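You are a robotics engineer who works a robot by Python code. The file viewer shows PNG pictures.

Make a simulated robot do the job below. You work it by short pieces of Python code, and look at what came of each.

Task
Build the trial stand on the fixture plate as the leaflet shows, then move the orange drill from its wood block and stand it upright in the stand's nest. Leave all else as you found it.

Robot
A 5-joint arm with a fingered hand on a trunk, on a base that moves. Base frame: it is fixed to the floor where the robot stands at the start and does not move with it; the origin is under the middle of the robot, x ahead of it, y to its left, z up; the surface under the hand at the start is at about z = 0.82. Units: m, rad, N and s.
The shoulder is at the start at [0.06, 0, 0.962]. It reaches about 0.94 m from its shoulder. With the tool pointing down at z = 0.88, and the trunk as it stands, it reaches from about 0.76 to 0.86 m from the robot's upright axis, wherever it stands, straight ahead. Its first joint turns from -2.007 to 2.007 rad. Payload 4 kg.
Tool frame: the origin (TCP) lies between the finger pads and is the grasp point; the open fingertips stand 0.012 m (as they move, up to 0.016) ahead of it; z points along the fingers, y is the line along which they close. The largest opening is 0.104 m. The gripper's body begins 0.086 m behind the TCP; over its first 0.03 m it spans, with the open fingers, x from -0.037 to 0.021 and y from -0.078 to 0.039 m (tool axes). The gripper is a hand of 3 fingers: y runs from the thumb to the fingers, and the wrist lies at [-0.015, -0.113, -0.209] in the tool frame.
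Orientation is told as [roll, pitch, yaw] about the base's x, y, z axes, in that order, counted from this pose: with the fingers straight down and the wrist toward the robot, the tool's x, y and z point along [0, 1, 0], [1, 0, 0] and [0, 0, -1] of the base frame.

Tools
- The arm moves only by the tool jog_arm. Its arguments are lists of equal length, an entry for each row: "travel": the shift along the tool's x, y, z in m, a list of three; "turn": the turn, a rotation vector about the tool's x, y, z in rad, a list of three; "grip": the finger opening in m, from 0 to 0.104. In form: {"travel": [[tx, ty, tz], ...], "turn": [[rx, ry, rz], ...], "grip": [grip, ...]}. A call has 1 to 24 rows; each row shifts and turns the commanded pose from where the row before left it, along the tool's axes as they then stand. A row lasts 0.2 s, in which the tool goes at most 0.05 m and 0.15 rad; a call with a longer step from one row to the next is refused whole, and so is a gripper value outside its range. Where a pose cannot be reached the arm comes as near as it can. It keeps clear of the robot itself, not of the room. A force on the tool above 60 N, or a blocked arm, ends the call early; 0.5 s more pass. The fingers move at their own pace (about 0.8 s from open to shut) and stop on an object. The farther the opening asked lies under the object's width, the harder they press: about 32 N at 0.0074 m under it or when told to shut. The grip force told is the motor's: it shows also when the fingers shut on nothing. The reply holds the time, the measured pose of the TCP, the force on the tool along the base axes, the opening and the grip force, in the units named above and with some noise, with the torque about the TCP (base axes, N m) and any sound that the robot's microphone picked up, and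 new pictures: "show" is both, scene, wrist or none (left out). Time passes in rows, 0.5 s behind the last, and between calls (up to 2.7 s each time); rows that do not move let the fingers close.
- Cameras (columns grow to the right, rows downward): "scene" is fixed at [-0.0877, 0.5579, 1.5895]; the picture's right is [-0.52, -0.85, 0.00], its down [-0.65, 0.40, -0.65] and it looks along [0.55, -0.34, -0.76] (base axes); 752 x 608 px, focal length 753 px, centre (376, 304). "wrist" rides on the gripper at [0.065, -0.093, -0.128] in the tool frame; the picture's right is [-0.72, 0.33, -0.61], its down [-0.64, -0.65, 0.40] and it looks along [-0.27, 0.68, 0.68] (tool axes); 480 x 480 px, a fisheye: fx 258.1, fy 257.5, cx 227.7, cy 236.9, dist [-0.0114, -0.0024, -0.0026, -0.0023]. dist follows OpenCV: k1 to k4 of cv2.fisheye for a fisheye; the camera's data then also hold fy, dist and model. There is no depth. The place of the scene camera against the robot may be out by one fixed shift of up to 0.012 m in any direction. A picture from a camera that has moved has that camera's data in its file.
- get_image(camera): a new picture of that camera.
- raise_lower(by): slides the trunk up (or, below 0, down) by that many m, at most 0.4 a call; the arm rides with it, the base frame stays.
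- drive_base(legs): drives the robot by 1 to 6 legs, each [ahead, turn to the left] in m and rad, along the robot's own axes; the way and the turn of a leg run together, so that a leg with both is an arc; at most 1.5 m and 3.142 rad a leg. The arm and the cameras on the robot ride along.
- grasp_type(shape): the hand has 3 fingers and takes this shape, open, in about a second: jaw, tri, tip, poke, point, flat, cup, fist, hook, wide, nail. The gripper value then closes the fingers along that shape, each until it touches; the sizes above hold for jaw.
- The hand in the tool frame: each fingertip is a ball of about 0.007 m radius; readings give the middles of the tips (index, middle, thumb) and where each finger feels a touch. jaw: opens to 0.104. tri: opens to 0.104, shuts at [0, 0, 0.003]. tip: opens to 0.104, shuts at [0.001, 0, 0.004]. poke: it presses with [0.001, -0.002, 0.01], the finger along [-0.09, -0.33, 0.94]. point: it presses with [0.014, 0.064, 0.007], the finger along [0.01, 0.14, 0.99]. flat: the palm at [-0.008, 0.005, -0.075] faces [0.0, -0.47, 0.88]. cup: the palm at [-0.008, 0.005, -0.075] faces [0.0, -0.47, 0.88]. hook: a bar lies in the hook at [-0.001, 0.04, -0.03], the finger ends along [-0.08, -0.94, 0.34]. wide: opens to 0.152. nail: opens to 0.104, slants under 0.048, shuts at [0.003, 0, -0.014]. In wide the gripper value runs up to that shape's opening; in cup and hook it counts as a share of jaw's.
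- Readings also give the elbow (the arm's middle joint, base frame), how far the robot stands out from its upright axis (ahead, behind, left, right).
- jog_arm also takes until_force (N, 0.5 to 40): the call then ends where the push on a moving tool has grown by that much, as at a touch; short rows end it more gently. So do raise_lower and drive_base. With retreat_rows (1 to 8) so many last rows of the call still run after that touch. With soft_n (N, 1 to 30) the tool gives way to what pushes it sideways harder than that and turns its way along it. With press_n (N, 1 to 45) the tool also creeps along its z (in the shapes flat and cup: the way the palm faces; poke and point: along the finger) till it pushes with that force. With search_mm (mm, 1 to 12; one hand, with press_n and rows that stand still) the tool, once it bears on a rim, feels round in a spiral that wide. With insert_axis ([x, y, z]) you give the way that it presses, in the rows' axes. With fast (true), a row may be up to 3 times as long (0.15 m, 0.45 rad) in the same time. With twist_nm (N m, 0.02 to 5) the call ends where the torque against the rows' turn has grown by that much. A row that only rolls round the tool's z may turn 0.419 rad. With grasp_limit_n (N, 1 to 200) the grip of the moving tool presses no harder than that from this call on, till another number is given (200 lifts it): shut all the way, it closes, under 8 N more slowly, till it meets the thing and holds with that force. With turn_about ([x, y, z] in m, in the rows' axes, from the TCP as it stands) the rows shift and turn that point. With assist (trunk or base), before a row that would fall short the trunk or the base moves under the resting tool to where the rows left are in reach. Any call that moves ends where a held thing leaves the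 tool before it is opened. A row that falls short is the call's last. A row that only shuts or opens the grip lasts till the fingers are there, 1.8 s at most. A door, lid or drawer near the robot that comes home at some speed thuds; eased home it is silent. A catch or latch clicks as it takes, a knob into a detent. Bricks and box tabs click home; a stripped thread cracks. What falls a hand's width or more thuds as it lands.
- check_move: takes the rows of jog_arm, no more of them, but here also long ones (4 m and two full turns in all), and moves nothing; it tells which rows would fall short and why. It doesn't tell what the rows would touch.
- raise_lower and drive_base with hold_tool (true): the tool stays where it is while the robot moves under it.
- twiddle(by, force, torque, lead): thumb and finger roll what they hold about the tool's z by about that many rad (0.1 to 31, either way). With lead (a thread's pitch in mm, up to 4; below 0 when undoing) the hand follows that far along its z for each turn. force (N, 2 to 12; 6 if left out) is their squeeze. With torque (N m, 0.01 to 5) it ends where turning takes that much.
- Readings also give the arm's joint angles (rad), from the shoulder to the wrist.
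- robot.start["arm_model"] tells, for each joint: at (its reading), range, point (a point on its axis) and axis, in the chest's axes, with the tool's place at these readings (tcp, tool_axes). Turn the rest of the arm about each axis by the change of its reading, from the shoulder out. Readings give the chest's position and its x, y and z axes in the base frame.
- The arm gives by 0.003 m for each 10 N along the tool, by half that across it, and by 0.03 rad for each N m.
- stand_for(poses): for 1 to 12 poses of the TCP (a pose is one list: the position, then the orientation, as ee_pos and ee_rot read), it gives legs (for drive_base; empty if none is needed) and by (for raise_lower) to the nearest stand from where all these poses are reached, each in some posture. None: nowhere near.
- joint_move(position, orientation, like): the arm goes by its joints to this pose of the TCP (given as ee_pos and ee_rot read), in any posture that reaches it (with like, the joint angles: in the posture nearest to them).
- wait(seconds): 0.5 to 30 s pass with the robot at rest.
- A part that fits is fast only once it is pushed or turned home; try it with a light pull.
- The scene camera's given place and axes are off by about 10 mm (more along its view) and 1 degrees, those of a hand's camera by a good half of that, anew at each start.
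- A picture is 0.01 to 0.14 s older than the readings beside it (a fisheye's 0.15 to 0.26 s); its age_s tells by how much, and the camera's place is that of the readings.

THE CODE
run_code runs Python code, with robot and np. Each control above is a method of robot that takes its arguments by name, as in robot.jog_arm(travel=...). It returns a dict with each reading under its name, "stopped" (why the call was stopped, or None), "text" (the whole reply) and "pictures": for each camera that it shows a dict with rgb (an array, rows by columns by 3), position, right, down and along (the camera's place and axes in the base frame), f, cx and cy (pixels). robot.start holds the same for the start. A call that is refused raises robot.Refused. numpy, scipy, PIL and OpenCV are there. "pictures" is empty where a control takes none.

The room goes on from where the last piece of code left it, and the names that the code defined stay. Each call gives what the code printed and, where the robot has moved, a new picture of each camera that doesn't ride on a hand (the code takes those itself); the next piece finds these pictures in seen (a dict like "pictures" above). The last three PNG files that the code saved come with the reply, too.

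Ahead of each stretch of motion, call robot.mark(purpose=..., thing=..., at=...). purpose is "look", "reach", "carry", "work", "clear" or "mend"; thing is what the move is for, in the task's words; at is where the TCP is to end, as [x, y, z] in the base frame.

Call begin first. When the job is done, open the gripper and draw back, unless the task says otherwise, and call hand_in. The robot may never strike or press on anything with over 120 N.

Request:
begin()

```text
The code runs in /workdir/runs/start0.
time_s: 0.0
ee_pos: [0.3885, -0.2016, 0.953]
ee_rot: [0.005, 0.0, -0.597]
wrist_force: [0.0, -0.7, 0.4]
ft_torque: [0.02, -0.03, -0.03]
gripper_width: 0.1036
grip_force: 0.1
shape: jaw
fingertips: [[0.0055, 0.0582, 0.0029], [-0.0109, 0.0599, 0.0037], [-0.0004, -0.0589, 0.002]]
joint angles: [0.59, -0.283, 0.0, 2.347, 0.0, 0.429, 0.009]
elbow: [0.0124, 0.0321, 1.2973]
trunk travel left (down, up): [-0.475, 0.515]
robot x, y, heading: [-0.0021, 0.002, -0.002]
stands out: [0.451, 0.286, 0.326, 0.326]
chest position: [-0.0003, 0.0, 0.9619]
chest axes: [[1.0, 0.0, 0.0], [0.0, 1.0, -0.0001], [0.0, 0.0001, 1.0]]
at 0 s; pictures: scene
```

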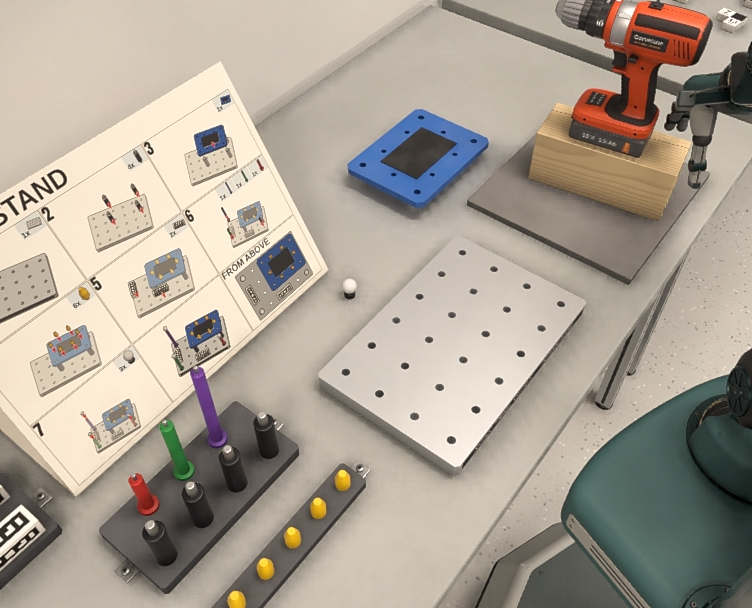

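```python
from PIL import Image
import json
s=robot.start
print(s.keys())
for k,v in s.items():
    if k not in('pictures',): print(k,':',v)
for k,p in s['pictures'].items():
    print(k,{a:(b if a!='rgb' else b.shape) for a,b in p.items()})
im=s['pictures']['scene']['rgb']
Image.fromarray(im).save('scene0.png')
Image.fromarray(im[40:500,0:340]).resize((1360,1840),Image.LANCZOS).save('leaf.png')
w=robot.get_image(camera='wrist')
print(w.keys()); print(w['text'])
p=w['pictures']['wrist'];print({a:(b if a!='rgb' else b.shape) for a,b in p.items()})
Image.fromarray(p['rgb']).resize((960,960),Image.LANCZOS).save('w0.png')
```

```text
dict_keys(['stopped', 'text', 'time_s', 'ee_pos', 'ee_rot', 'wrist_force', 'ft_torque', 'gripper_width', 'grip_force', 'shape', 'fingertips', 'joint angles', 'elbow', 'trunk travel left (down, up)', 'robot x, y, heading', 'stands out', 'chest position', 'chest axes', 'pictures', 'arm_model'])
stopped : None
text : time_s: 0.0
ee_pos: [0.3885, -0.2016, 0.953]
ee_rot: [0.005, 0.0, -0.597]
wrist_force: [0.0, -0.7, 0.4]
ft_torque: [0.02, -0.03, -0.03]
gripper_width: 0.1036
grip_force: 0.1
shape: jaw
fingertips: [[0.0055, 0.0582, 0.0029], [-0.0109, 0.0599, 0.0037], [-0.0004, -0.0589, 0.002]]
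joint angles: [0.59, -0.283, 0.0, 2.347, 0.0, 0.429, 0.009]
elbow: [0.0124, 0.0321, 1.2973]
trunk travel left (down, up): [-0.475, 0.515]
robot x, y, heading: [-0.0021, 0.002, -0.002]
stands out: [0.451, 0.286, 0.326, 0.326]
chest position: [-0.0003, 0.0, 0.9619]
chest axes: [[1.0, 0.0, 0.0], [0.0, 1.0, -0.0001], [0.0, 0.0001, 1.0]]
time_s : 0.0
ee_pos : [0.3885, -0.2016, 0.953]
ee_rot : [0.005, 0.0, -0.597]
wrist_force : [0.0, -0.7, 0.4]
ft_torque : [0.02, -0.03, -0.03]
gripper_width : 0.1036
grip_force : 0.1
shape : jaw
fingertips : [[0.0055, 0.0582, 0.0029], [-0.0109, 0.0599, 0.0037], [-0.0004, -0.0589, 0.002]]
joint angles : [0.59, -0.283, 0.0, 2.347, 0.0, 0.429, 0.009]
elbow : [0.0124, 0.0321, 1.2973]
trunk travel left (down, up) : [-0.475, 0.515]
robot x, y, heading : [-0.0021, 0.002, -0.002]
stands out : [0.451, 0.286, 0.326, 0.326]
chest position : [-0.0003, 0.0, 0.9619]
chest axes : [[1.0, 0.0, 0.0], [0.0, 1.0, -0.0001], [0.0, 0.0001, 1.0]]
arm_model : {'at': [0.58957, -0.28205, 0.0, 2.34782, 0.0, 0.43005, 0.00855], 'range': [[-1.95477, 1.95477], [-0.31416, 2.70526], [0.0, 0.0], [0.03491, 2.56563], [0.0, 0.0], [-2.00713, 2.00713], [-3.00197, 3.00197]], 'point': [[0.06, 0.0, -0.0999], [0.06, -0.0001, 0.0001], [0.0365, 0.0157, 0.0979], [0.0113, 0.0325, 0.3364], [0.1091, -0.0329, 0.3154], [0.2854, -0.1509, 0.2008], [0.3205, -0.1743, 0.1449]], 'axis': [[0.0, 0.0001, -1.0], [0.5561, 0.8311, 0.0], [0.0, 0.0, 0.0], [0.5561, 0.8311, 0.0], [0.0, 0.0, 0.0], [0.5561, 0.8311, 0.0], [0.5002, -0.3346, -0.7987]], 'slides': [False, False, False, False, False, False, False], 'tcp': [0.3884, -0.2012, -0.0083], 'tool_axes': [[0.5617, 0.8273, 0.0052], [0.8273, -0.5617, -0.0001], [0.0028, 0.0043, -1.0]]}
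scene {'position': array([-0.0877,  0.5579,  1.5895]), 'right': array([-0.5233, -0.8521,  0.    ]), 'down': array([-0.6486,  0.3984, -0.6485]), 'along': array([ 0.5526, -0.3394, -0.7612]), 'f': 753.2, 'cx': 376.0, 'cy': 304.0, 'age_s': 0.124, 'rgb': (608, 752, 3)}
wrist {'position': array([ 0.3474, -0.095 ,  1.0833]), 'right': array([-0.1359, -0.7809,  0.6097]), 'down': array([-0.8988, -0.1618, -0.4075]), 'along': array([ 0.4169, -0.6033, -0.6799]), 'f': 258.1, 'cx': 227.7, 'cy': 236.9, 'fy': 257.5, 'dist': array([-0.0114, -0.0024, -0.0026, -0.0023]), 'model': 'fisheye', 'age_s': 0.236, 'rgb': (480, 480, 3)}
dict_keys(['stopped', 'text', 'taken', 'pictures'])
taken
{'position': array([ 0.3474, -0.095 ,  1.0833]), 'right': array([-0.1359, -0.7809,  0.6097]), 'down': array([-0.8988, -0.1618, -0.4075]), 'along': array([ 0.4169, -0.6033, -0.6799]), 'f': 258.1, 'cx': 227.7, 'cy': 236.9, 'fy': 257.5, 'dist': array([-0.0114, -0.0024, -0.0026, -0.0023]), 'model': 'fisheye', 'age_s': 0.236, 'rgb': (480, 480, 3)}
at 0 s; pictures: scene0.png, leaf.png, w0.png
```

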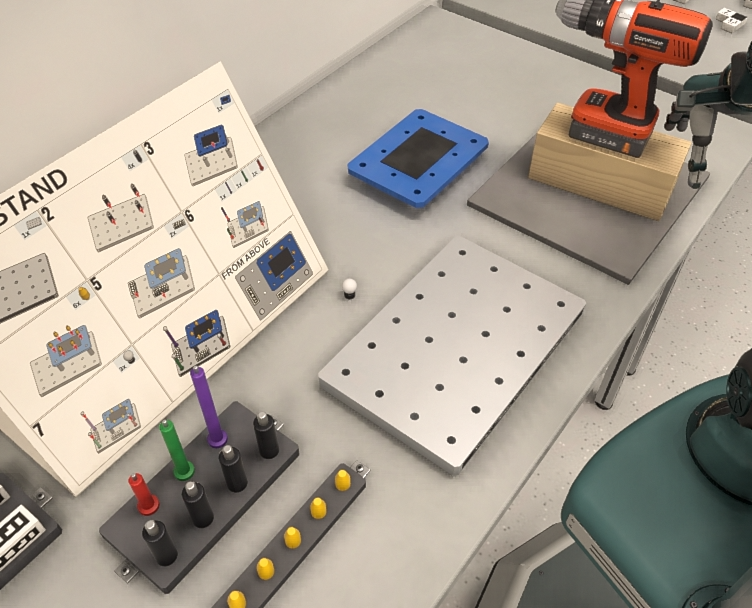

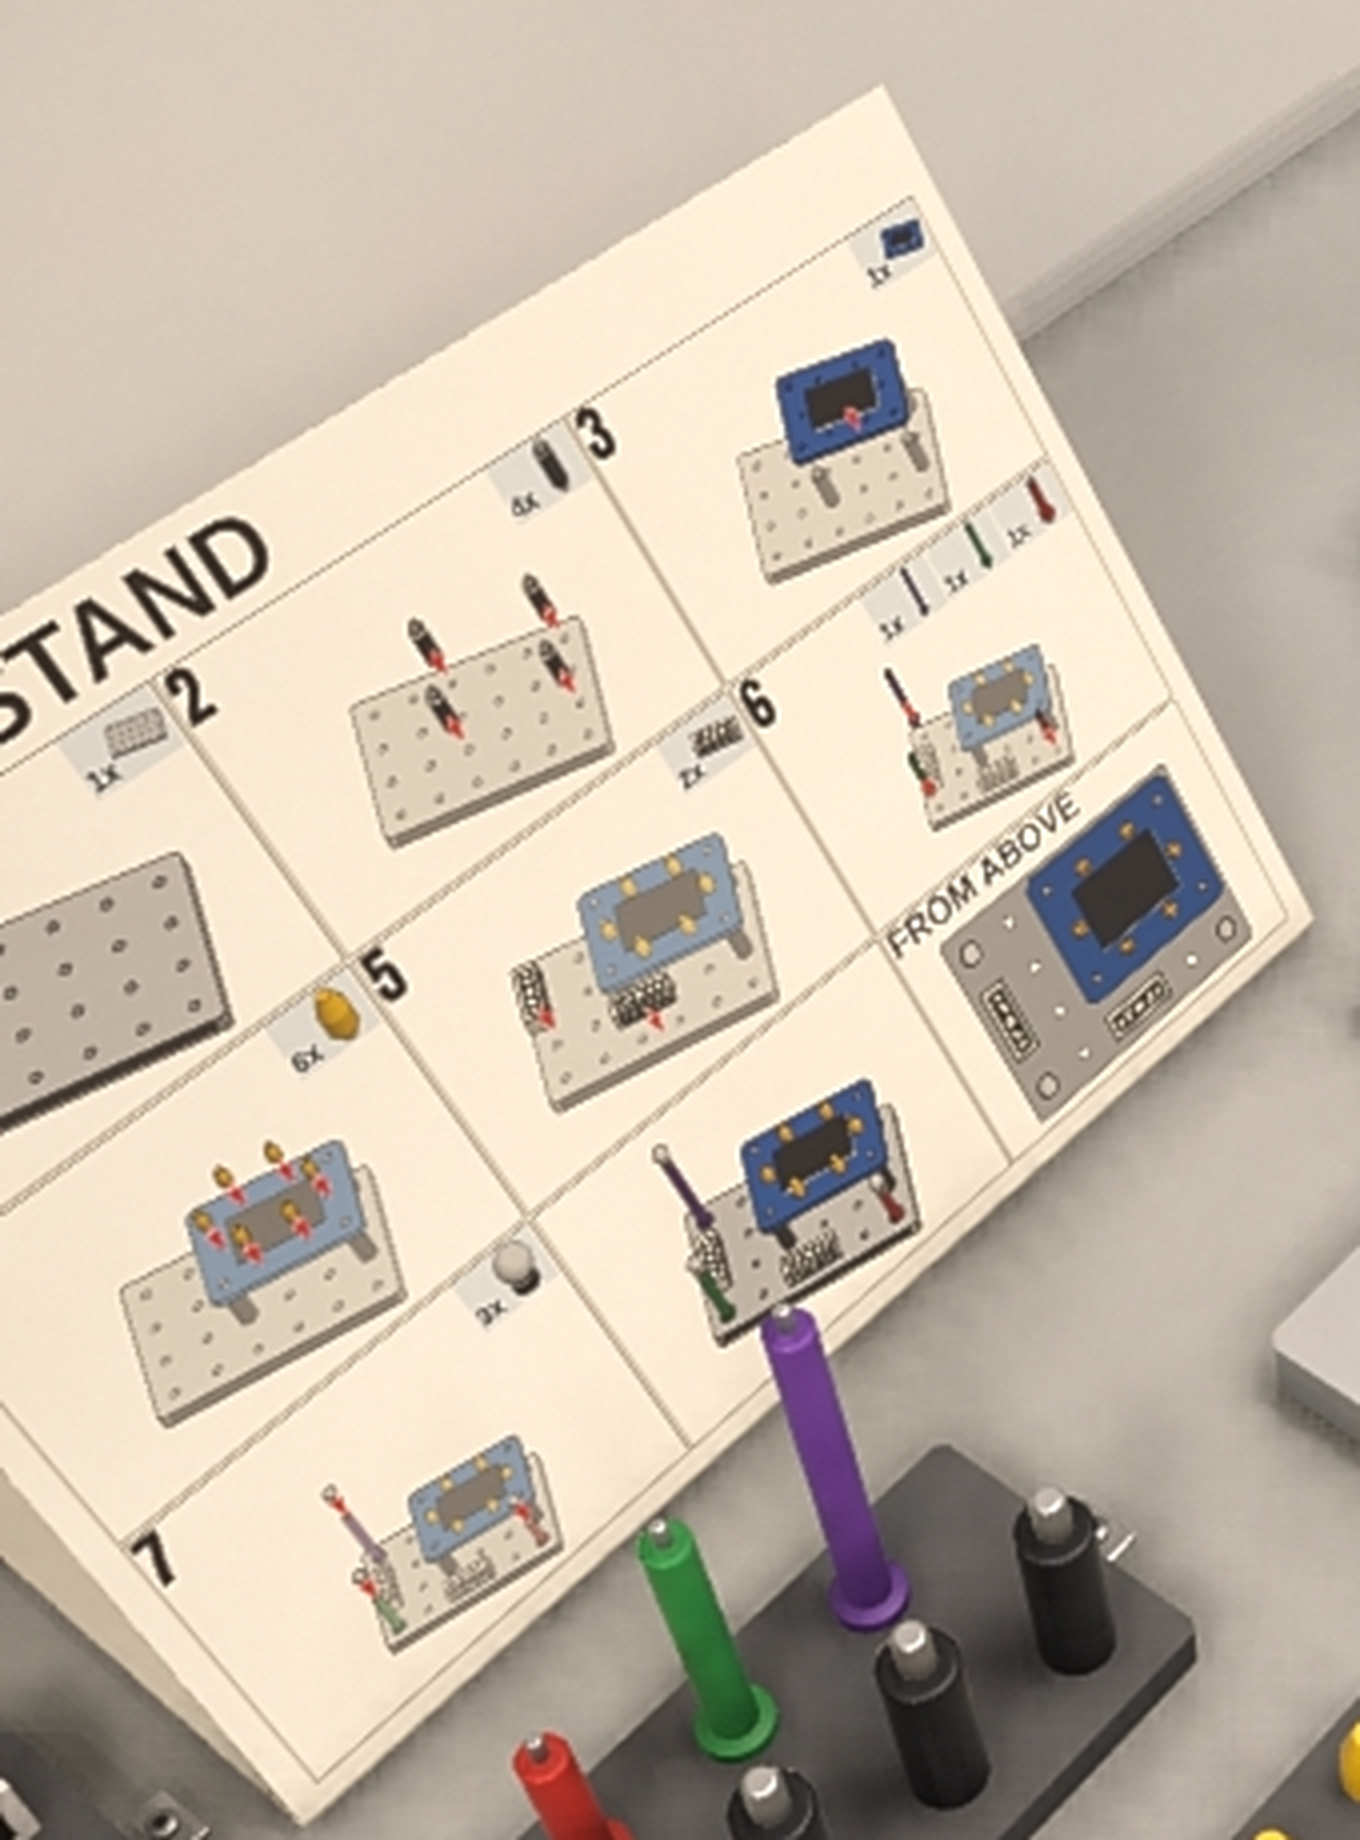

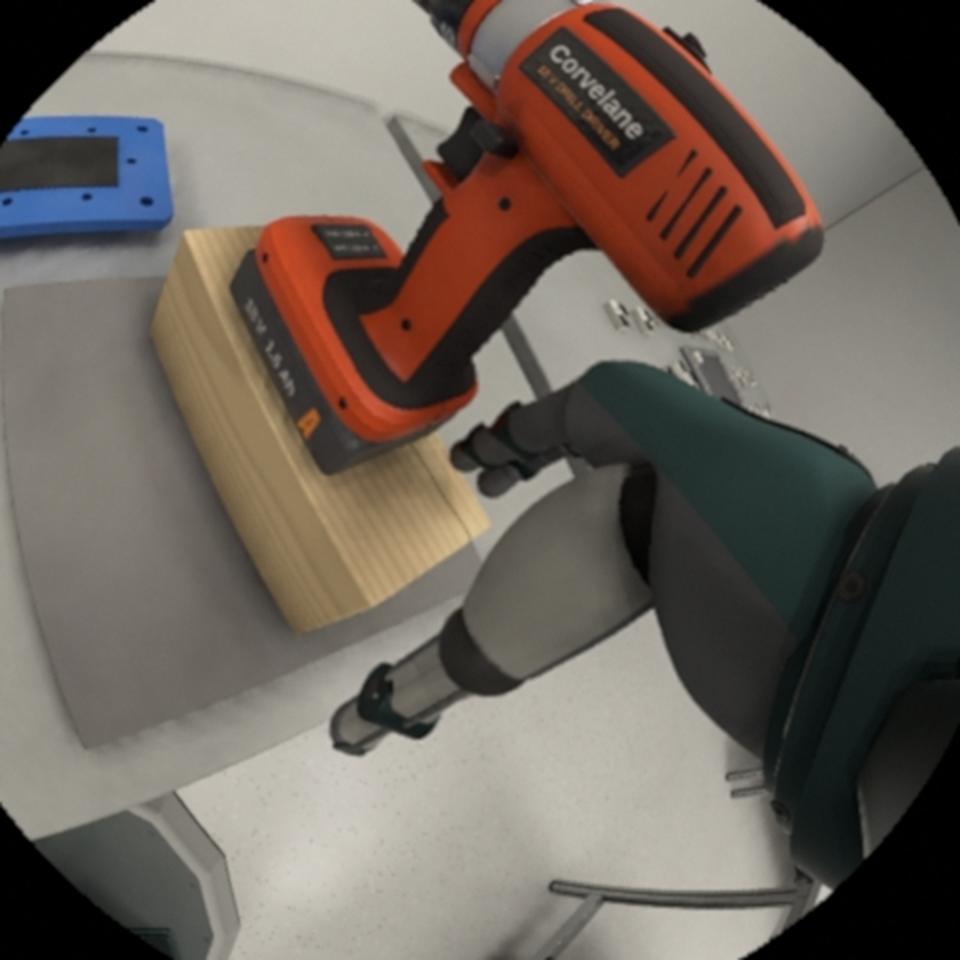

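```python
import cv2, time
from scipy.spatial.transform import Rotation as Rot
np.set_printoptions(precision=4,suppress=True,linewidth=150)
def avg(cam,n=8):
    ims=[];p=None
    for i in range(n):
        p=robot.get_image(camera=cam)['pictures'][cam]; ims.append(p['rgb'].astype(np.float32))
    p=dict(p); p['rgbf']=np.mean(ims,0); p['rgb']=np.clip(p['rgbf']+.5,0,255).astype(np.uint8); p['sd']=np.std(ims,0).mean()
    return p
t=time.time()
S0=avg('scene',16);print(time.time()-t,S0['sd'])
W0=avg('wrist',6);print(W0['sd'])
def camR(p): return np.stack([p['right'],p['down'],p['along']],1)
def ray(p,uv):
    uv=np.atleast_2d(np.array(uv,float))
    if p.get('model')=='fisheye':
        x=(uv[:,0]-p['cx'])/p['f'];y=(uv[:,1]-p['cy'])/p['fy'];td=np.hypot(x,y);th=td.copy();k=p['dist']
        for i in range(20):
            th=td/(1+k[0]*th**2+k[1]*th**4+k[2]*th**6+k[3]*th**8)
        sc=np.sin(th)/np.maximum(td,1e-9)
        d=np.stack([x*sc,y*sc,np.cos(th)],1)
    else:
        d=np.stack([(uv[:,0]-p['cx'])/p['f'],(uv[:,1]-p['cy'])/p['f'],np.ones(len(uv))],1)
    d=d@camR(p).T
    return d/np.linalg.norm(d,axis=1,keepdims=True)
def proj(p,X):
    X=np.array(X,float);sh=X.shape[:-1];c=(X.reshape(-1,3)-p['position'])@camR(p)
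    if p.get('model')=='fisheye':
        r=np.hypot(c[:,0],c[:,1]);th=np.arctan2(r,c[:,2]);k=p['dist']
        td=th*(1+k[0]*th**2+k[1]*th**4+k[2]*th**6+k[3]*th**8)
        td=np.where(th>1.5,10,td)
        sc=td/np.maximum(r,1e-9)
        o=np.stack([p['f']*c[:,0]*sc+p['cx'],p['fy']*c[:,1]*sc+p['cy']],1)
    else:
        o=np.stack([p['f']*c[:,0]/c[:,2]+p['cx'],p['f']*c[:,1]/c[:,2]+p['cy']],1)
    return o.reshape(sh+(2,))
def hit(p,uv,z):
    d=ray(p,uv);t=(z-p['position'][2])/d[:,2]
    return p['position']+d*t[:,None]
def ortho(p,z,x0,x1,y0,y1,res=0.001,grid=0.05):
    xs=np.arange(x1,x0,-res);ys=np.arange(y1,y0,-res)
    X,Y=np.meshgrid(xs,ys,indexing='ij')
    uv=proj(p,np.stack([X,Y,np.full_like(X,z)],-1)).astype(np.float32)
    o=cv2.remap(p['rgb'],uv[...,0],uv[...,1],cv2.INTER_CUBIC)
    if grid:
        for x in np.arange(np.ceil(x0/grid)*grid,x1,grid):
            r=int(round((x1-x)/res));cv2.line(o,(0,r),(12,r),(255,0,0),1);cv2.putText(o,'%.3f'%x,(14,r+4),0,0.4,(255,0,0),1)
        for y in np.arange(np.ceil(y0/grid)*grid,y1,grid):
            c=int(round((y1-y)/res));cv2.line(o,(c,0),(c,12),(255,0,0),1);cv2.putText(o,'%.3f'%y,(c-18,24),0,0.4,(255,0,0),1)
    return o
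def save(a,n): Image.fromarray(a).save(n)
def crop(p,u0,v0,u1,v1,k=4,tick=10):
    a=p['rgb'] if isinstance(p,dict) else p
    u0,v0,u1,v1=[int(round(q)) for q in (u0,v0,u1,v1)]
    uu,vv=np.meshgrid(u0+(np.arange((u1-u0)*k)+.5)/k-.5,v0+(np.arange((v1-v0)*k)+.5)/k-.5)
    o=cv2.remap(a,uu.astype(np.float32),vv.astype(np.float32),cv2.INTER_CUBIC)
    if tick:
        for u in range(int(np.ceil(u0/tick))*tick,u1,tick):
            c=int((u-u0+.5)*k);cv2.line(o,(c,0),(c,6),(255,0,0),1)
            if (u//tick)%2==0: cv2.putText(o,str(u),(c-12,18),0,0.4,(255,0,0),1)
        for v in range(int(np.ceil(v0/tick))*tick,v1,tick):
            c=int((v-v0+.5)*k);cv2.line(o,(0,c),(6,c),(255,0,0),1)
            if (v//tick)%2==0: cv2.putText(o,str(v),(8,c+4),0,0.4,(255,0,0),1)
    return o
save(ortho(S0,0.82,0.15,1.05,-0.5,0.8,0.001),'top.png')
# leaflet rectification from the cell corners
src=np.float32([[41.5,209],[228.5,89],[321.5,269],[172.5,402]])
dst=np.float32([[500,100],[1500,100],[1500,1200],[500,1200]])
H=cv2.getPerspectiveTransform(src,dst)
L=cv2.warpPerspective(S0['rgb'],H,(1560,1260),flags=cv2.INTER_LANCZOS4)
save(L,'leafr.png')
```

```text
10.376978397369385 0.7420087
6.8493767
at 0 s; pictures: top.png, leafr.png
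```

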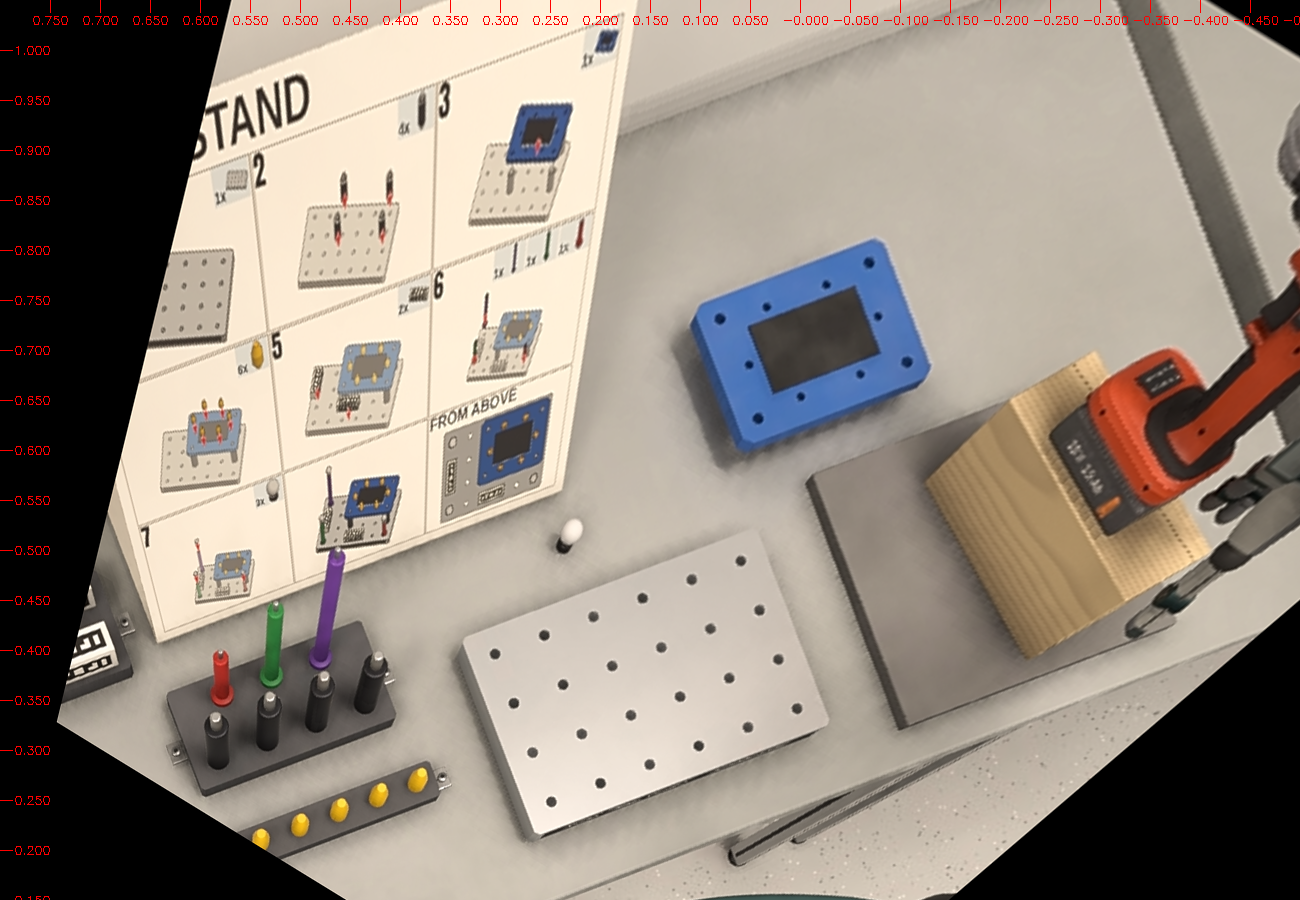

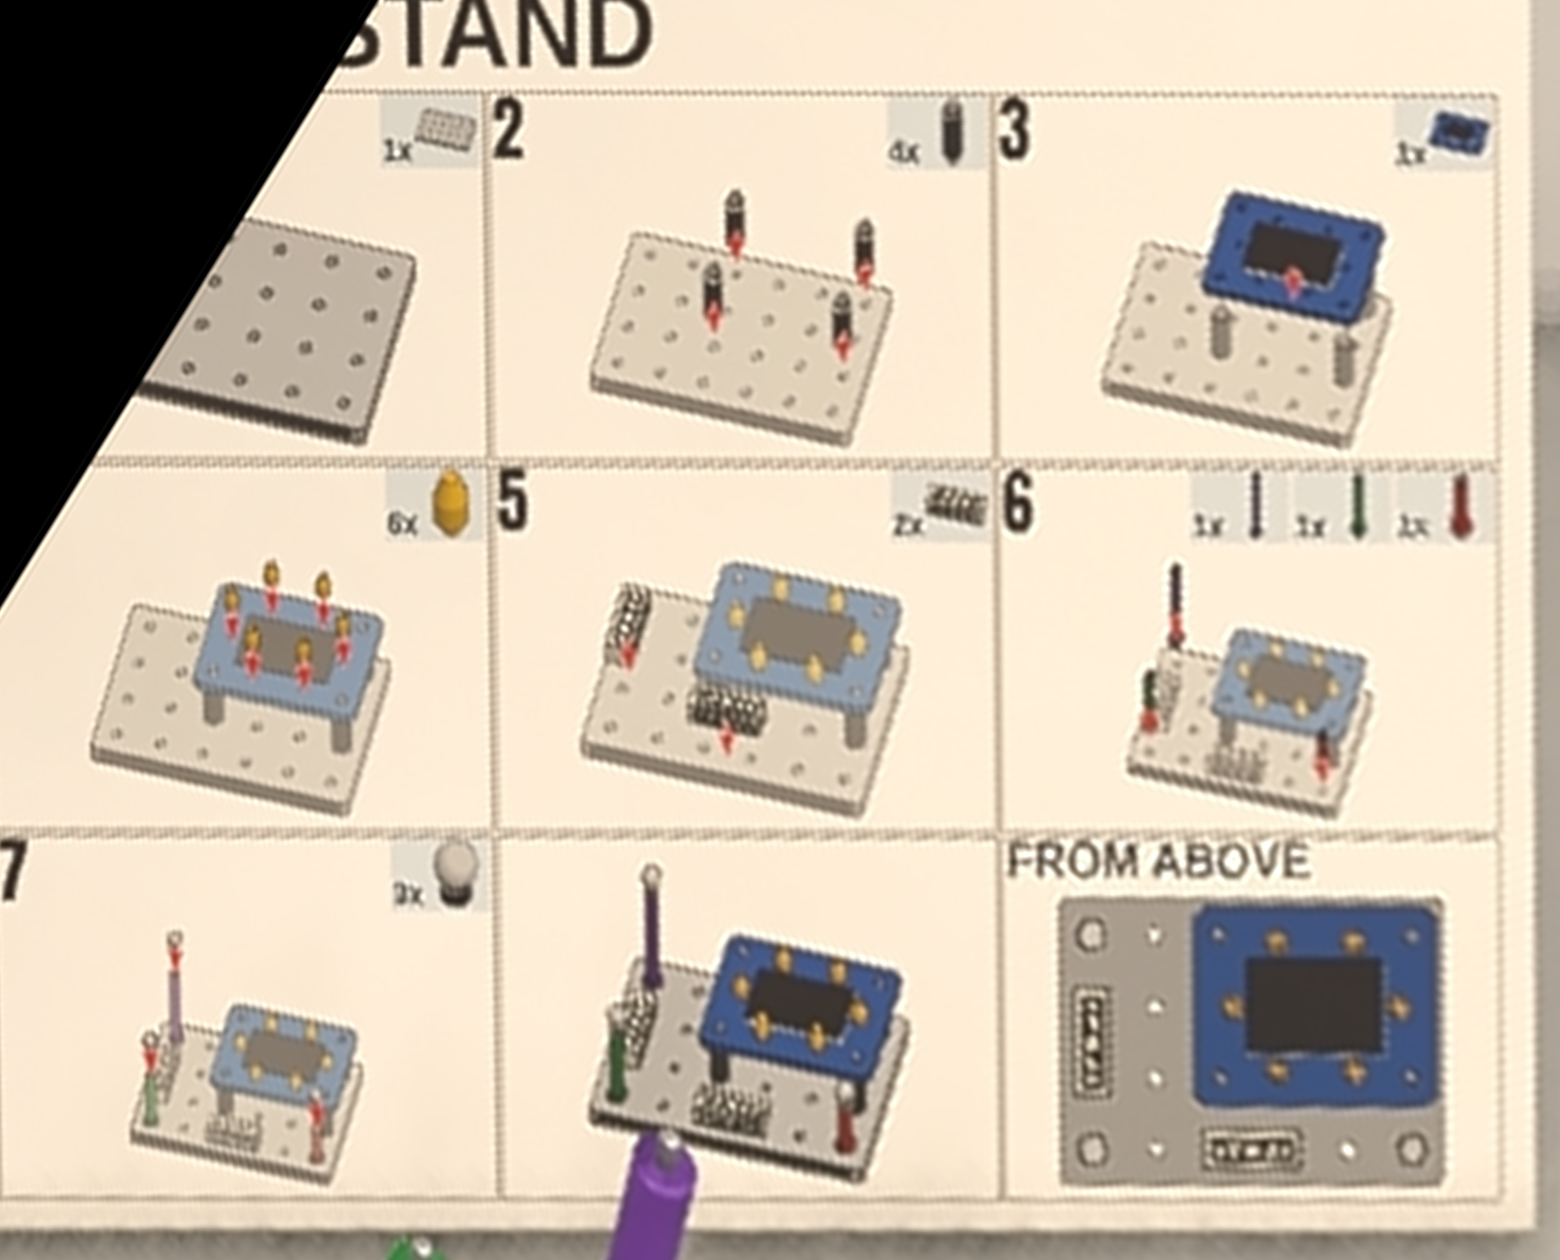

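```python
save(crop(S0,330,95,500,235,7),'c1.png')
save(crop(S0,0,350,380,608,4),'c2.png')
save(crop(S0,305,225,600,485,4),'c3.png')
```

```text
at 0 s; pictures: c1.png, c2.png, c3.png
```

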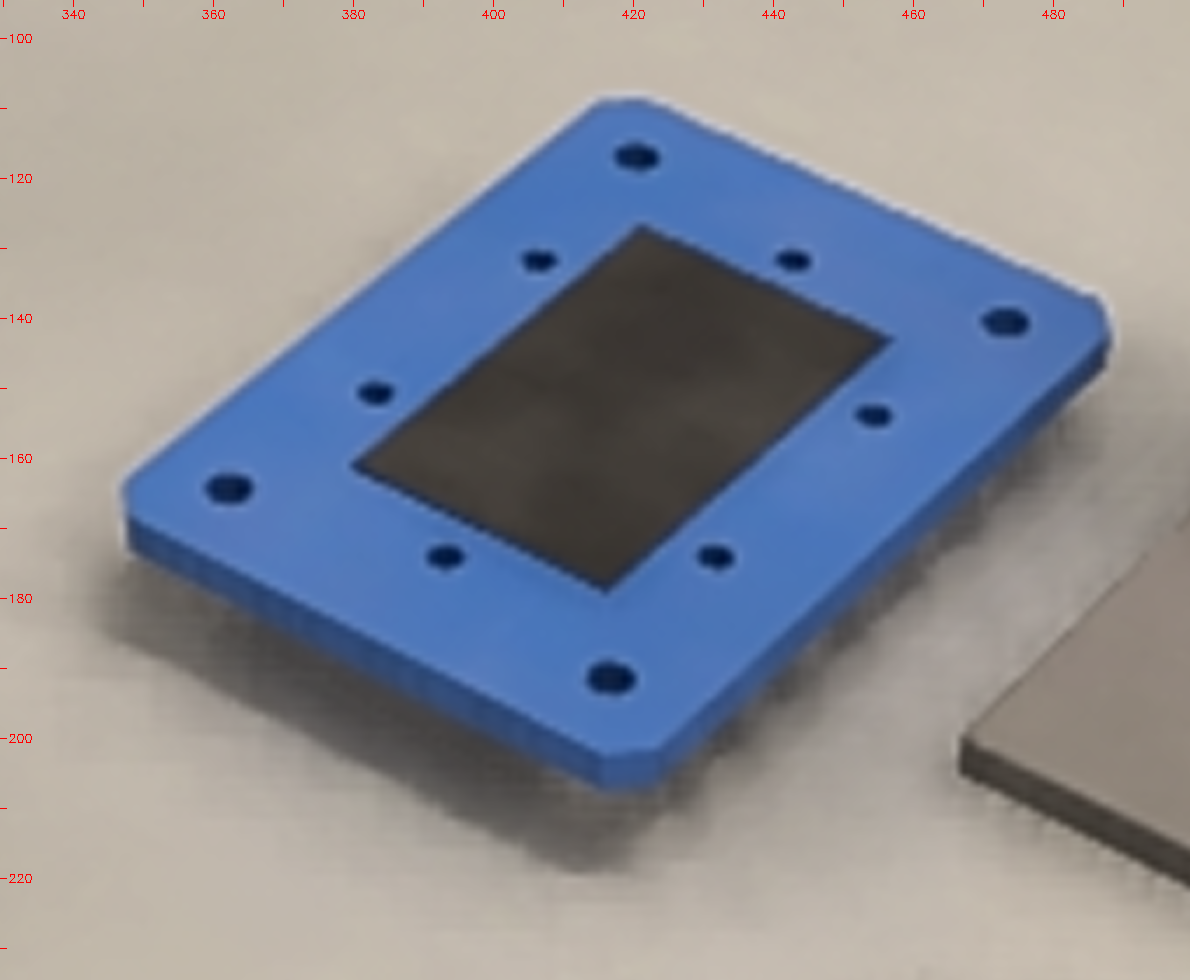

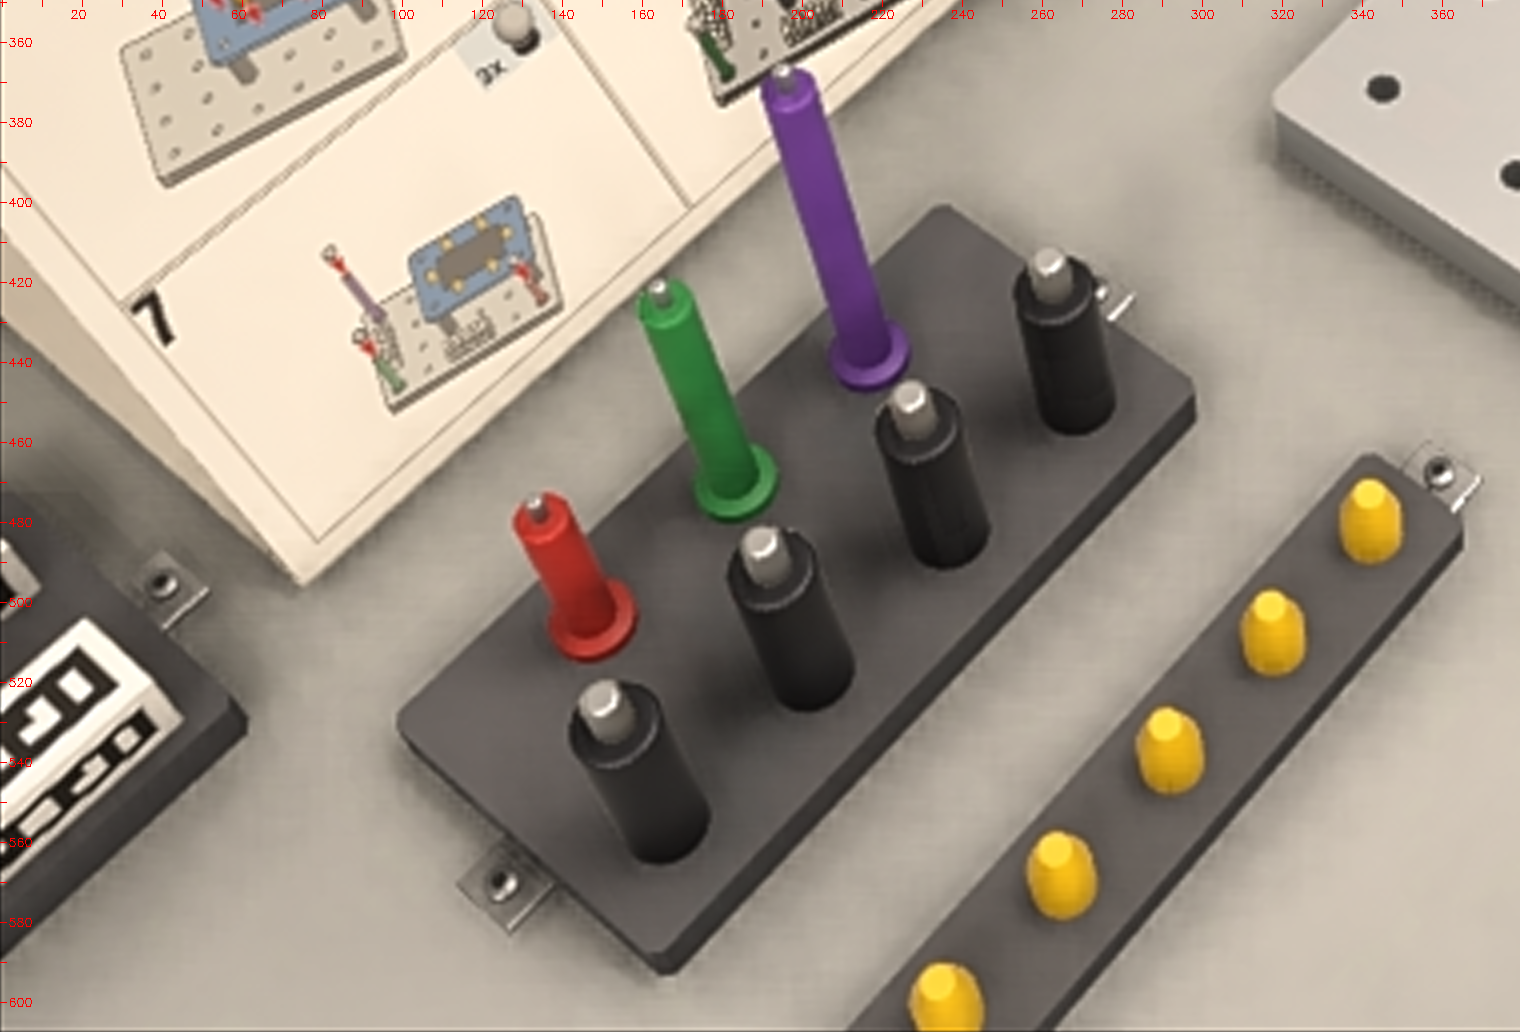

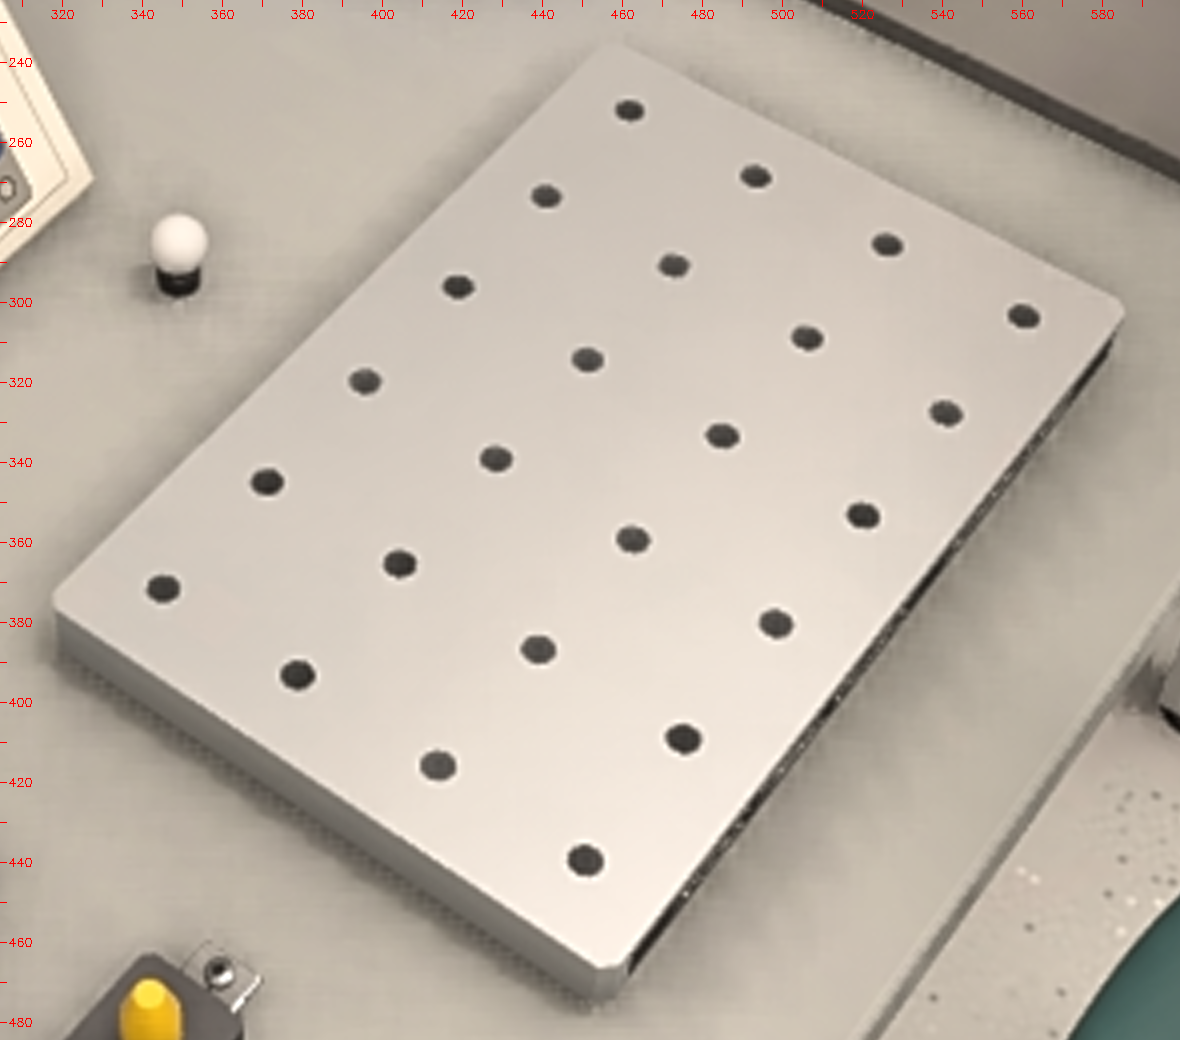

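```python
from scipy.optimize import least_squares
from scipy import ndimage as ndi
def blob(p,uv,r=7,ch=None,dark=True):
    a=p['rgbf'] if 'rgbf' in p else p['rgb'].astype(float)
    g=a.mean(2) if ch is None else a[...,ch]
    u,v=uv
    for it in range(3):
        ui,vi=int(round(u)),int(round(v));R=int(np.ceil(r))+2
        if ui-R<0 or vi-R<0 or ui+R>=g.shape[1] or vi+R>=g.shape[0]: return None
        w=g[vi-R:vi+R+1,ui-R:ui+R+1]
        w=cv2.resize(w.astype(np.float32),None,fx=4,fy=4,interpolation=cv2.INTER_CUBIC)
        cs=(np.arange(w.shape[0])+.5)/4-.5-R
        U,V=np.meshgrid(ui+cs,vi+cs);d=np.hypot(U-u,V-v)
        if not dark: w=-w
        bg=np.median(w[(d>r-1)&(d<r+1)]);fg=np.percentile(w[d<r],8)
        m=np.clip(((bg-w)/max(bg-fg,1)-0.3)/0.4,0,1)*(d<r)
        if m.sum()<1: return None
        u,v=(m*U).sum()/m.sum(),(m*V).sum()/m.sum()
    return np.array([u,v,np.sqrt(m.sum()/16/np.pi),bg-fg])
H=cv2.getPerspectiveTransform(np.float32([[0,0],[5,0],[5,3],[0,3]]),np.float32([[345.3,371.5],[461.7,252],[560.3,303.5],[450.7,439.3]]))
CR=np.array([[c,r] for r in range(4) for c in range(6)],float)
g0=cv2.perspectiveTransform(CR[None],H)[0]
hs=np.array([blob(S0,q,8) for q in g0])
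# plate frame: X = depth (away from robot), Y = left, Z up; origin plate centre top
def PH(c,r): return np.array([(1.5-r)*.05,(2.5-c)*.05,0.])
PG=np.array([PH(c,r) for c,r in CR])
def res(x):
    return (proj(S0,Rot.from_rotvec(x[3:6]).apply(PG)+x[:3])-hs[:,:2]).ravel()
o=least_squares(res,[.4,.15,.85,0,0,.37]);print(o.x,np.std(o.fun),Rot.from_rotvec(o.x[3:]).as_euler('xyz',degrees=True))
xs=o.x.copy();Rp=Rot.from_rotvec(xs[3:]).as_matrix()
SP=dict(S0);SP['position']=Rp.T@(S0['position']-xs[:3])
for k in('right','down','along'):SP[k]=Rp.T@S0[k]
print('cam in plate',SP['position'])
print('hole radius px',hs[:,2].round(2))
dist=np.linalg.norm(PG-SP['position'],axis=1);print('dia mm',(2*hs[:,2]*dist/753*1000).round(1))
nh=np.array([blob(S0,q,5.5,2) for q in [(362.3,164.2),(420.4,117),(473,140.6),(416.8,191.4),(383.2,150.7),(406.5,131.7),(442.8,131.7),(454.2,153.9),(431.7,174),(393.1,174)]])
for z in(0,0.005,.01):
    q=hit(SP,nh[:,:2],z);print(z,np.linalg.norm(q[0]-q[1]),np.linalg.norm(q[3]-q[2]),np.linalg.norm(q[0]-q[3]),np.linalg.norm(q[1]-q[2]))
def nres(x):
    L=np.array([[.05,.075,0],[.05,-.075,0],[-.05,-.075,0],[-.05,.075,0]])
    return (proj(SP,Rot.from_rotvec([0,0,x[3]]).apply(L)+x[:3])-nh[:4,:2]).ravel()
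o=least_squares(nres,[.25,-.25,0,0]);print('nest',o.x,o.fun);xn=o.x
tn=lambda q:Rot.from_rotvec([0,0,-xn[3]]).apply(hit(SP,q,xn[2])-xn[:3])
print(tn(nh[:,:2]))
print('outline',tn([(347,164),(415,109),(422,108.6),(486,137),(488,143),(423.5,202),(415,202.5),(347.7,168)]))
print('pad',tn([(379.5,161),(421,126.5),(457,143),(416,179.5)]))
def vert(p,uvb,uvt,zb):
    b=hit(p,uvb,zb)[0];d=ray(p,uvt)[0];t=((b-p['position'])[:2]@d[:2])/(d[:2]@d[:2]);q=p['position']+t*d
    return b,q[2]-zb,np.linalg.norm(q[:2]-b[:2])
print('plate thick',vert(SP,(454,466.5),(452.5,475),0),vert(SP,(318.3,377),(319,388),0))
print('nest thick',vert(SP,(415,202.5),(415,207.7),xn[2]))
```

```text
[0.3457 0.1749 0.8593 0.0038 0.001  0.3635] 0.026571494797214098 [ 0.2223  0.0149 20.8267]
cam in plate [-0.2691  0.5149  0.7281]
hole radius px [3.7  3.57 3.44 3.25 3.17 3.01 3.89 3.65 3.5  3.37 3.22 3.15 4.04 3.84 3.65 3.5  3.34 3.19 4.14 3.95 3.78 3.56 3.47 3.33]
dia mm [8.8 8.7 8.6 8.4 8.4 8.2 9.1 8.7 8.6 8.5 8.4 8.5 9.2 9.  8.8 8.7 8.6 8.5 9.3 9.2 9.  8.8 8.8 8.7]
0 0.1520171119501525 0.1519753446088611 0.10128935652440543 0.10113692635468809
0.005 0.15097324622119998 0.15093176568641087 0.10059382635265643 0.10044244288503842
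0.01 0.14992938049224735 0.1498881867639607 0.09989829618090743 0.09974795941538889
nest [ 0.2399 -0.2547  0.0094  0.0005] [ 0.0277 -0.0208 -0.0407 -0.0204  0.0211  0.0303 -0.0097  0.0102]
[[ 0.05    0.0751  0.    ]
 [ 0.0499 -0.075  -0.    ]
 [-0.05   -0.0751 -0.    ]
 [-0.05    0.075  -0.    ]
 [ 0.0429  0.0309 -0.    ]
 [ 0.0398 -0.0274 -0.    ]
 [-0.0048 -0.0512 -0.    ]
 [-0.045  -0.0299 -0.    ]
 [-0.045   0.03   -0.    ]
 [ 0.0008  0.0627 -0.    ]]
outline [[ 0.0687  0.0884 -0.    ]
 [ 0.0695 -0.0871  0.    ]
 [ 0.0612 -0.095  -0.    ]
 [-0.0606 -0.0948 -0.    ]
 [-0.0711 -0.0839 -0.    ]
 [-0.0707  0.0876 -0.    ]
 [-0.0618  0.0959 -0.    ]
 [ 0.062   0.095  -0.    ]]
pad [[ 0.0345  0.053  -0.    ]
 [ 0.0348 -0.055  -0.    ]
 [-0.0333 -0.0547 -0.    ]
 [-0.0337  0.0542 -0.    ]]
plate thick (array([-0.096 ,  0.1503,  0.    ]), np.float64(-0.019129279676180055), np.float64(9.749207077844641e-05)) (array([0.0954, 0.1503, 0.    ]), np.float64(-0.022751895530963462), np.float64(0.0004362450761725391))
nest thick (array([ 0.178 , -0.1588,  0.0094]), np.float64(-0.00985554711802651), np.float64(0.00040854702025407353))
at 0 s; pictures: none, as the robot has not moved
```

```python
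zt=-0.02
print('rack thick',vert(SP,(165.5,587.5),(166,592.7),-0.008))
for zr in(-0.008,-0.004):
  print('zr',zr)
  for n,b,t,t2 in [('s1',(164.3,553.5),(153.3,530.3),(149.8,524)),('s2',(201.5,515.8),(192.8,491.3),(190,485)),('s3',(236,481),(229,455),(226.8,448.3)),('s4',(268.3,448),(263.2,421.8),(261.8,414.8))]:
    print(n,vert(SP,b,t,zr),vert(SP,b,t2,zr)[1])
  for n,b,t,t2 in [('red',(147.5,503.5),(135,479),(133.3,475)),('green',(183.3,469),(166,425.5),(164.3,421.3)),('purple',(216.7,437),(197,371.5),(195.3,367))]:
    print(n,vert(SP,b,t,zr+.003),vert(SP,b,t2,zr+.003)[1])
  for n,b,t in [('y1',(342.3,483),(342,472.6)),('y2',(318,511),(317.2,500.5)),('y3',(292.3,540.3),(291,529.8)),('y4',(265.3,571),(263.7,561))]:
    print(n,vert(SP,b,t,zr))
print('ball',vert(SP,(349,294.3),(349,284.8),zt))
print('rack corners',hit(SP,[(98,530),(235.5,399.5),(298.7,446.5),(165.5,588)],-0.008))
print('leaflet foot',hit(SP,[(75.5,495.7),(328,269)],zt))
print('table edge',hit(SP,[(520,482),(590,392),(443,608)],zt))
print('marker',hit(SP,[(21,504),(37,519.5),(45,529),(61,528)],0.0))
print('mat',hit(SP,[(467,200),(628,277),(709,173)],-0.01))
am=robot.start['arm_model']
JI=[0,1,3,5,6]
AP=np.array(am['point'])[JI];AX=np.array(am['axis'])[JI];AX/=np.linalg.norm(AX,axis=1,keepdims=True);Q0=np.array(am['at'])[JI];RG=np.array(am['range'])[JI]
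R0=np.array(am['tool_axes']).T;u_,s_,v_=np.linalg.svd(R0);R0=u_@v_;P0=np.array(am['tcp'])
def fk(q,pts=False):
    R=np.eye(3);t=np.zeros(3);J=[]
    for i in range(5):
        J.append(R@AP[i]+t)
        r=Rot.from_rotvec(AX[i]*(q[i]-Q0[i])).as_matrix()
        t=R@(AP[i]-r@AP[i])+t;R=R@r
    if pts: return R@P0+t,R@R0,np.array(J)
    return R@P0+t,R@R0
RD=np.array([[0,1,0],[1,0,0],[0,0,-1.]]).T
def rpy2R(e): return Rot.from_euler('xyz',e).as_matrix()@RD
def R2rpy(R): return Rot.from_matrix(R@RD.T).as_euler('xyz')
q=Q0.copy();q[0]=0;q[4]=0;print(fk(q,True))
print('roll axis in tool',R0.T@AX[4],'wrist',R0.T@(AP[3]-P0),R0.T@(AP[4]-P0))
print(rpy2R(robot.start['ee_rot'])-R0)
```

```text
rack thick (array([ 0.0551,  0.4269, -0.008 ]), np.float64(-0.010727855953130867), np.float64(0.0019484269240122771))
zr -0.008
s1 (array([ 0.0817,  0.4045, -0.008 ]), np.float64(0.05370722017932305), np.float64(0.0009839445531478032)) 0.06780831403705045
s2 (array([ 0.0815,  0.3537, -0.008 ]), np.float64(0.054134674826625366), np.float64(0.0008946855457401356)) 0.06758788145549588
s3 (array([ 0.0811,  0.3034, -0.008 ]), np.float64(0.055440160541285304), np.float64(0.000610195728893876)) 0.06903752289434284
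s4 (array([ 0.0811,  0.2529, -0.008 ]), np.float64(0.05425213507731152), np.float64(0.0004162331783800911)) 0.06786807906654357
red (array([ 0.1346,  0.3792, -0.005 ]), np.float64(0.05396991024099395), np.float64(6.257498382007925e-05)) 0.06195912821235782
green (array([ 0.1347,  0.3288, -0.005 ]), np.float64(0.08883291616374678), np.float64(5.423530838328535e-05)) 0.09665467685755236
purple (array([ 0.1346,  0.2788, -0.005 ]), np.float64(0.12488483675618667), np.float64(0.0003400150068338539)) 0.13259950490860495
y1 (array([-0.0105,  0.2356, -0.008 ]), np.float64(0.02305048906351758), np.float64(0.0004202243470048643))
y2 (array([-0.0107,  0.2758, -0.008 ]), np.float64(0.0239686210648744), np.float64(0.0005385011719333585))
y3 (array([-0.0106,  0.3159, -0.008 ]), np.float64(0.024723549845855335), np.float64(0.0007568699515353729))
y4 (array([-0.0106,  0.3557, -0.008 ]), np.float64(0.024183169865685132), np.float64(0.001139438790448897))
zr -0.004
s1 (array([ 0.0798,  0.4051, -0.004 ]), np.float64(0.05341539058718692), np.float64(0.0009785980813573542)) 0.06743986315534789
s2 (array([ 0.0795,  0.3546, -0.004 ]), np.float64(0.053840522568840865), np.float64(0.0008898240817315952)) 0.0672206283410609
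s3 (array([ 0.0792,  0.3046, -0.004 ]), np.float64(0.05513891464949083), np.float64(0.0006068801007513057)) 0.06866239284514164
s4 (array([ 0.0792,  0.2543, -0.004 ]), np.float64(0.053957344574297905), np.float64(0.00041397148696738575)) 0.0674993034388548
red (array([ 0.1324,  0.38  , -0.001 ]), np.float64(0.05367545327070955), np.float64(6.22335780243732e-05)) 0.06162108249218867
green (array([ 0.1325,  0.3298, -0.001 ]), np.float64(0.08834824848061906), np.float64(5.3939403414828344e-05)) 0.09612733406257223
purple (array([ 0.1324,  0.2801, -0.001 ]), np.float64(0.1242034717047813), np.float64(0.00033815990297472563)) 0.131876049036578
y1 (array([-0.0119,  0.2372, -0.004 ]), np.float64(0.02292523933360246), np.float64(0.00041794096872943386))
y2 (array([-0.0121,  0.2771, -0.004 ]), np.float64(0.023838382469652638), np.float64(0.0005355751113992053))
y3 (array([-0.0121,  0.317 , -0.004 ]), np.float64(0.02458920918470053), np.float64(0.0007527573378398274))
y4 (array([-0.012 ,  0.3566, -0.004 ]), np.float64(0.024051765473968364), np.float64(0.0011332474076818841))
ball (array([ 0.1597,  0.0141, -0.02  ]), np.float64(0.01872403301659196), np.float64(0.0004694420461147994))
rack corners [[ 0.154   0.4292 -0.008 ]
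 [ 0.1548  0.2293 -0.008 ]
 [ 0.0557  0.2309 -0.008 ]
 [ 0.0548  0.4272 -0.008 ]]
leaflet foot [[ 0.2108  0.4176 -0.02  ]
 [ 0.2112 -0.0041 -0.02  ]]
table edge [[-0.1586  0.112  -0.02  ]
 [-0.1645 -0.0409 -0.02  ]
 [-0.168   0.2742 -0.02  ]]
marker [[0.2351 0.4606 0.    ]
 [0.2076 0.4609 0.    ]
 [0.1927 0.4622 0.    ]
 [0.1807 0.4516 0.    ]]
mat [[ 0.133  -0.2281 -0.01  ]
 [-0.1208 -0.2307 -0.01  ]
 [-0.1242 -0.5048 -0.01  ]]
(array([ 0.4447,  0.0151, -0.0084]), array([[ 0.0001,  1.    , -0.    ],
       [ 1.    , -0.0001,  0.    ],
       [ 0.    , -0.    , -1.    ]]), array([[ 0.06  ,  0.    , -0.0999],
       [ 0.0601, -0.0001,  0.0001],
       [ 0.0014, -0.0001,  0.3364],
       [ 0.3312, -0.0001,  0.2008],
       [ 0.3734, -0.    ,  0.1449]]))
roll axis in tool [0.     0.6018 0.7986] wrist [-0.0152 -0.1135 -0.2092] [-0.0151 -0.0713 -0.1533]
[[ 0.0004 -0.0003 -0.    ]
 [-0.0003 -0.0004 -0.0002]
 [-0.0002  0.0001 -0.    ]]
at 0 s; pictures: none, as the robot has not moved
```

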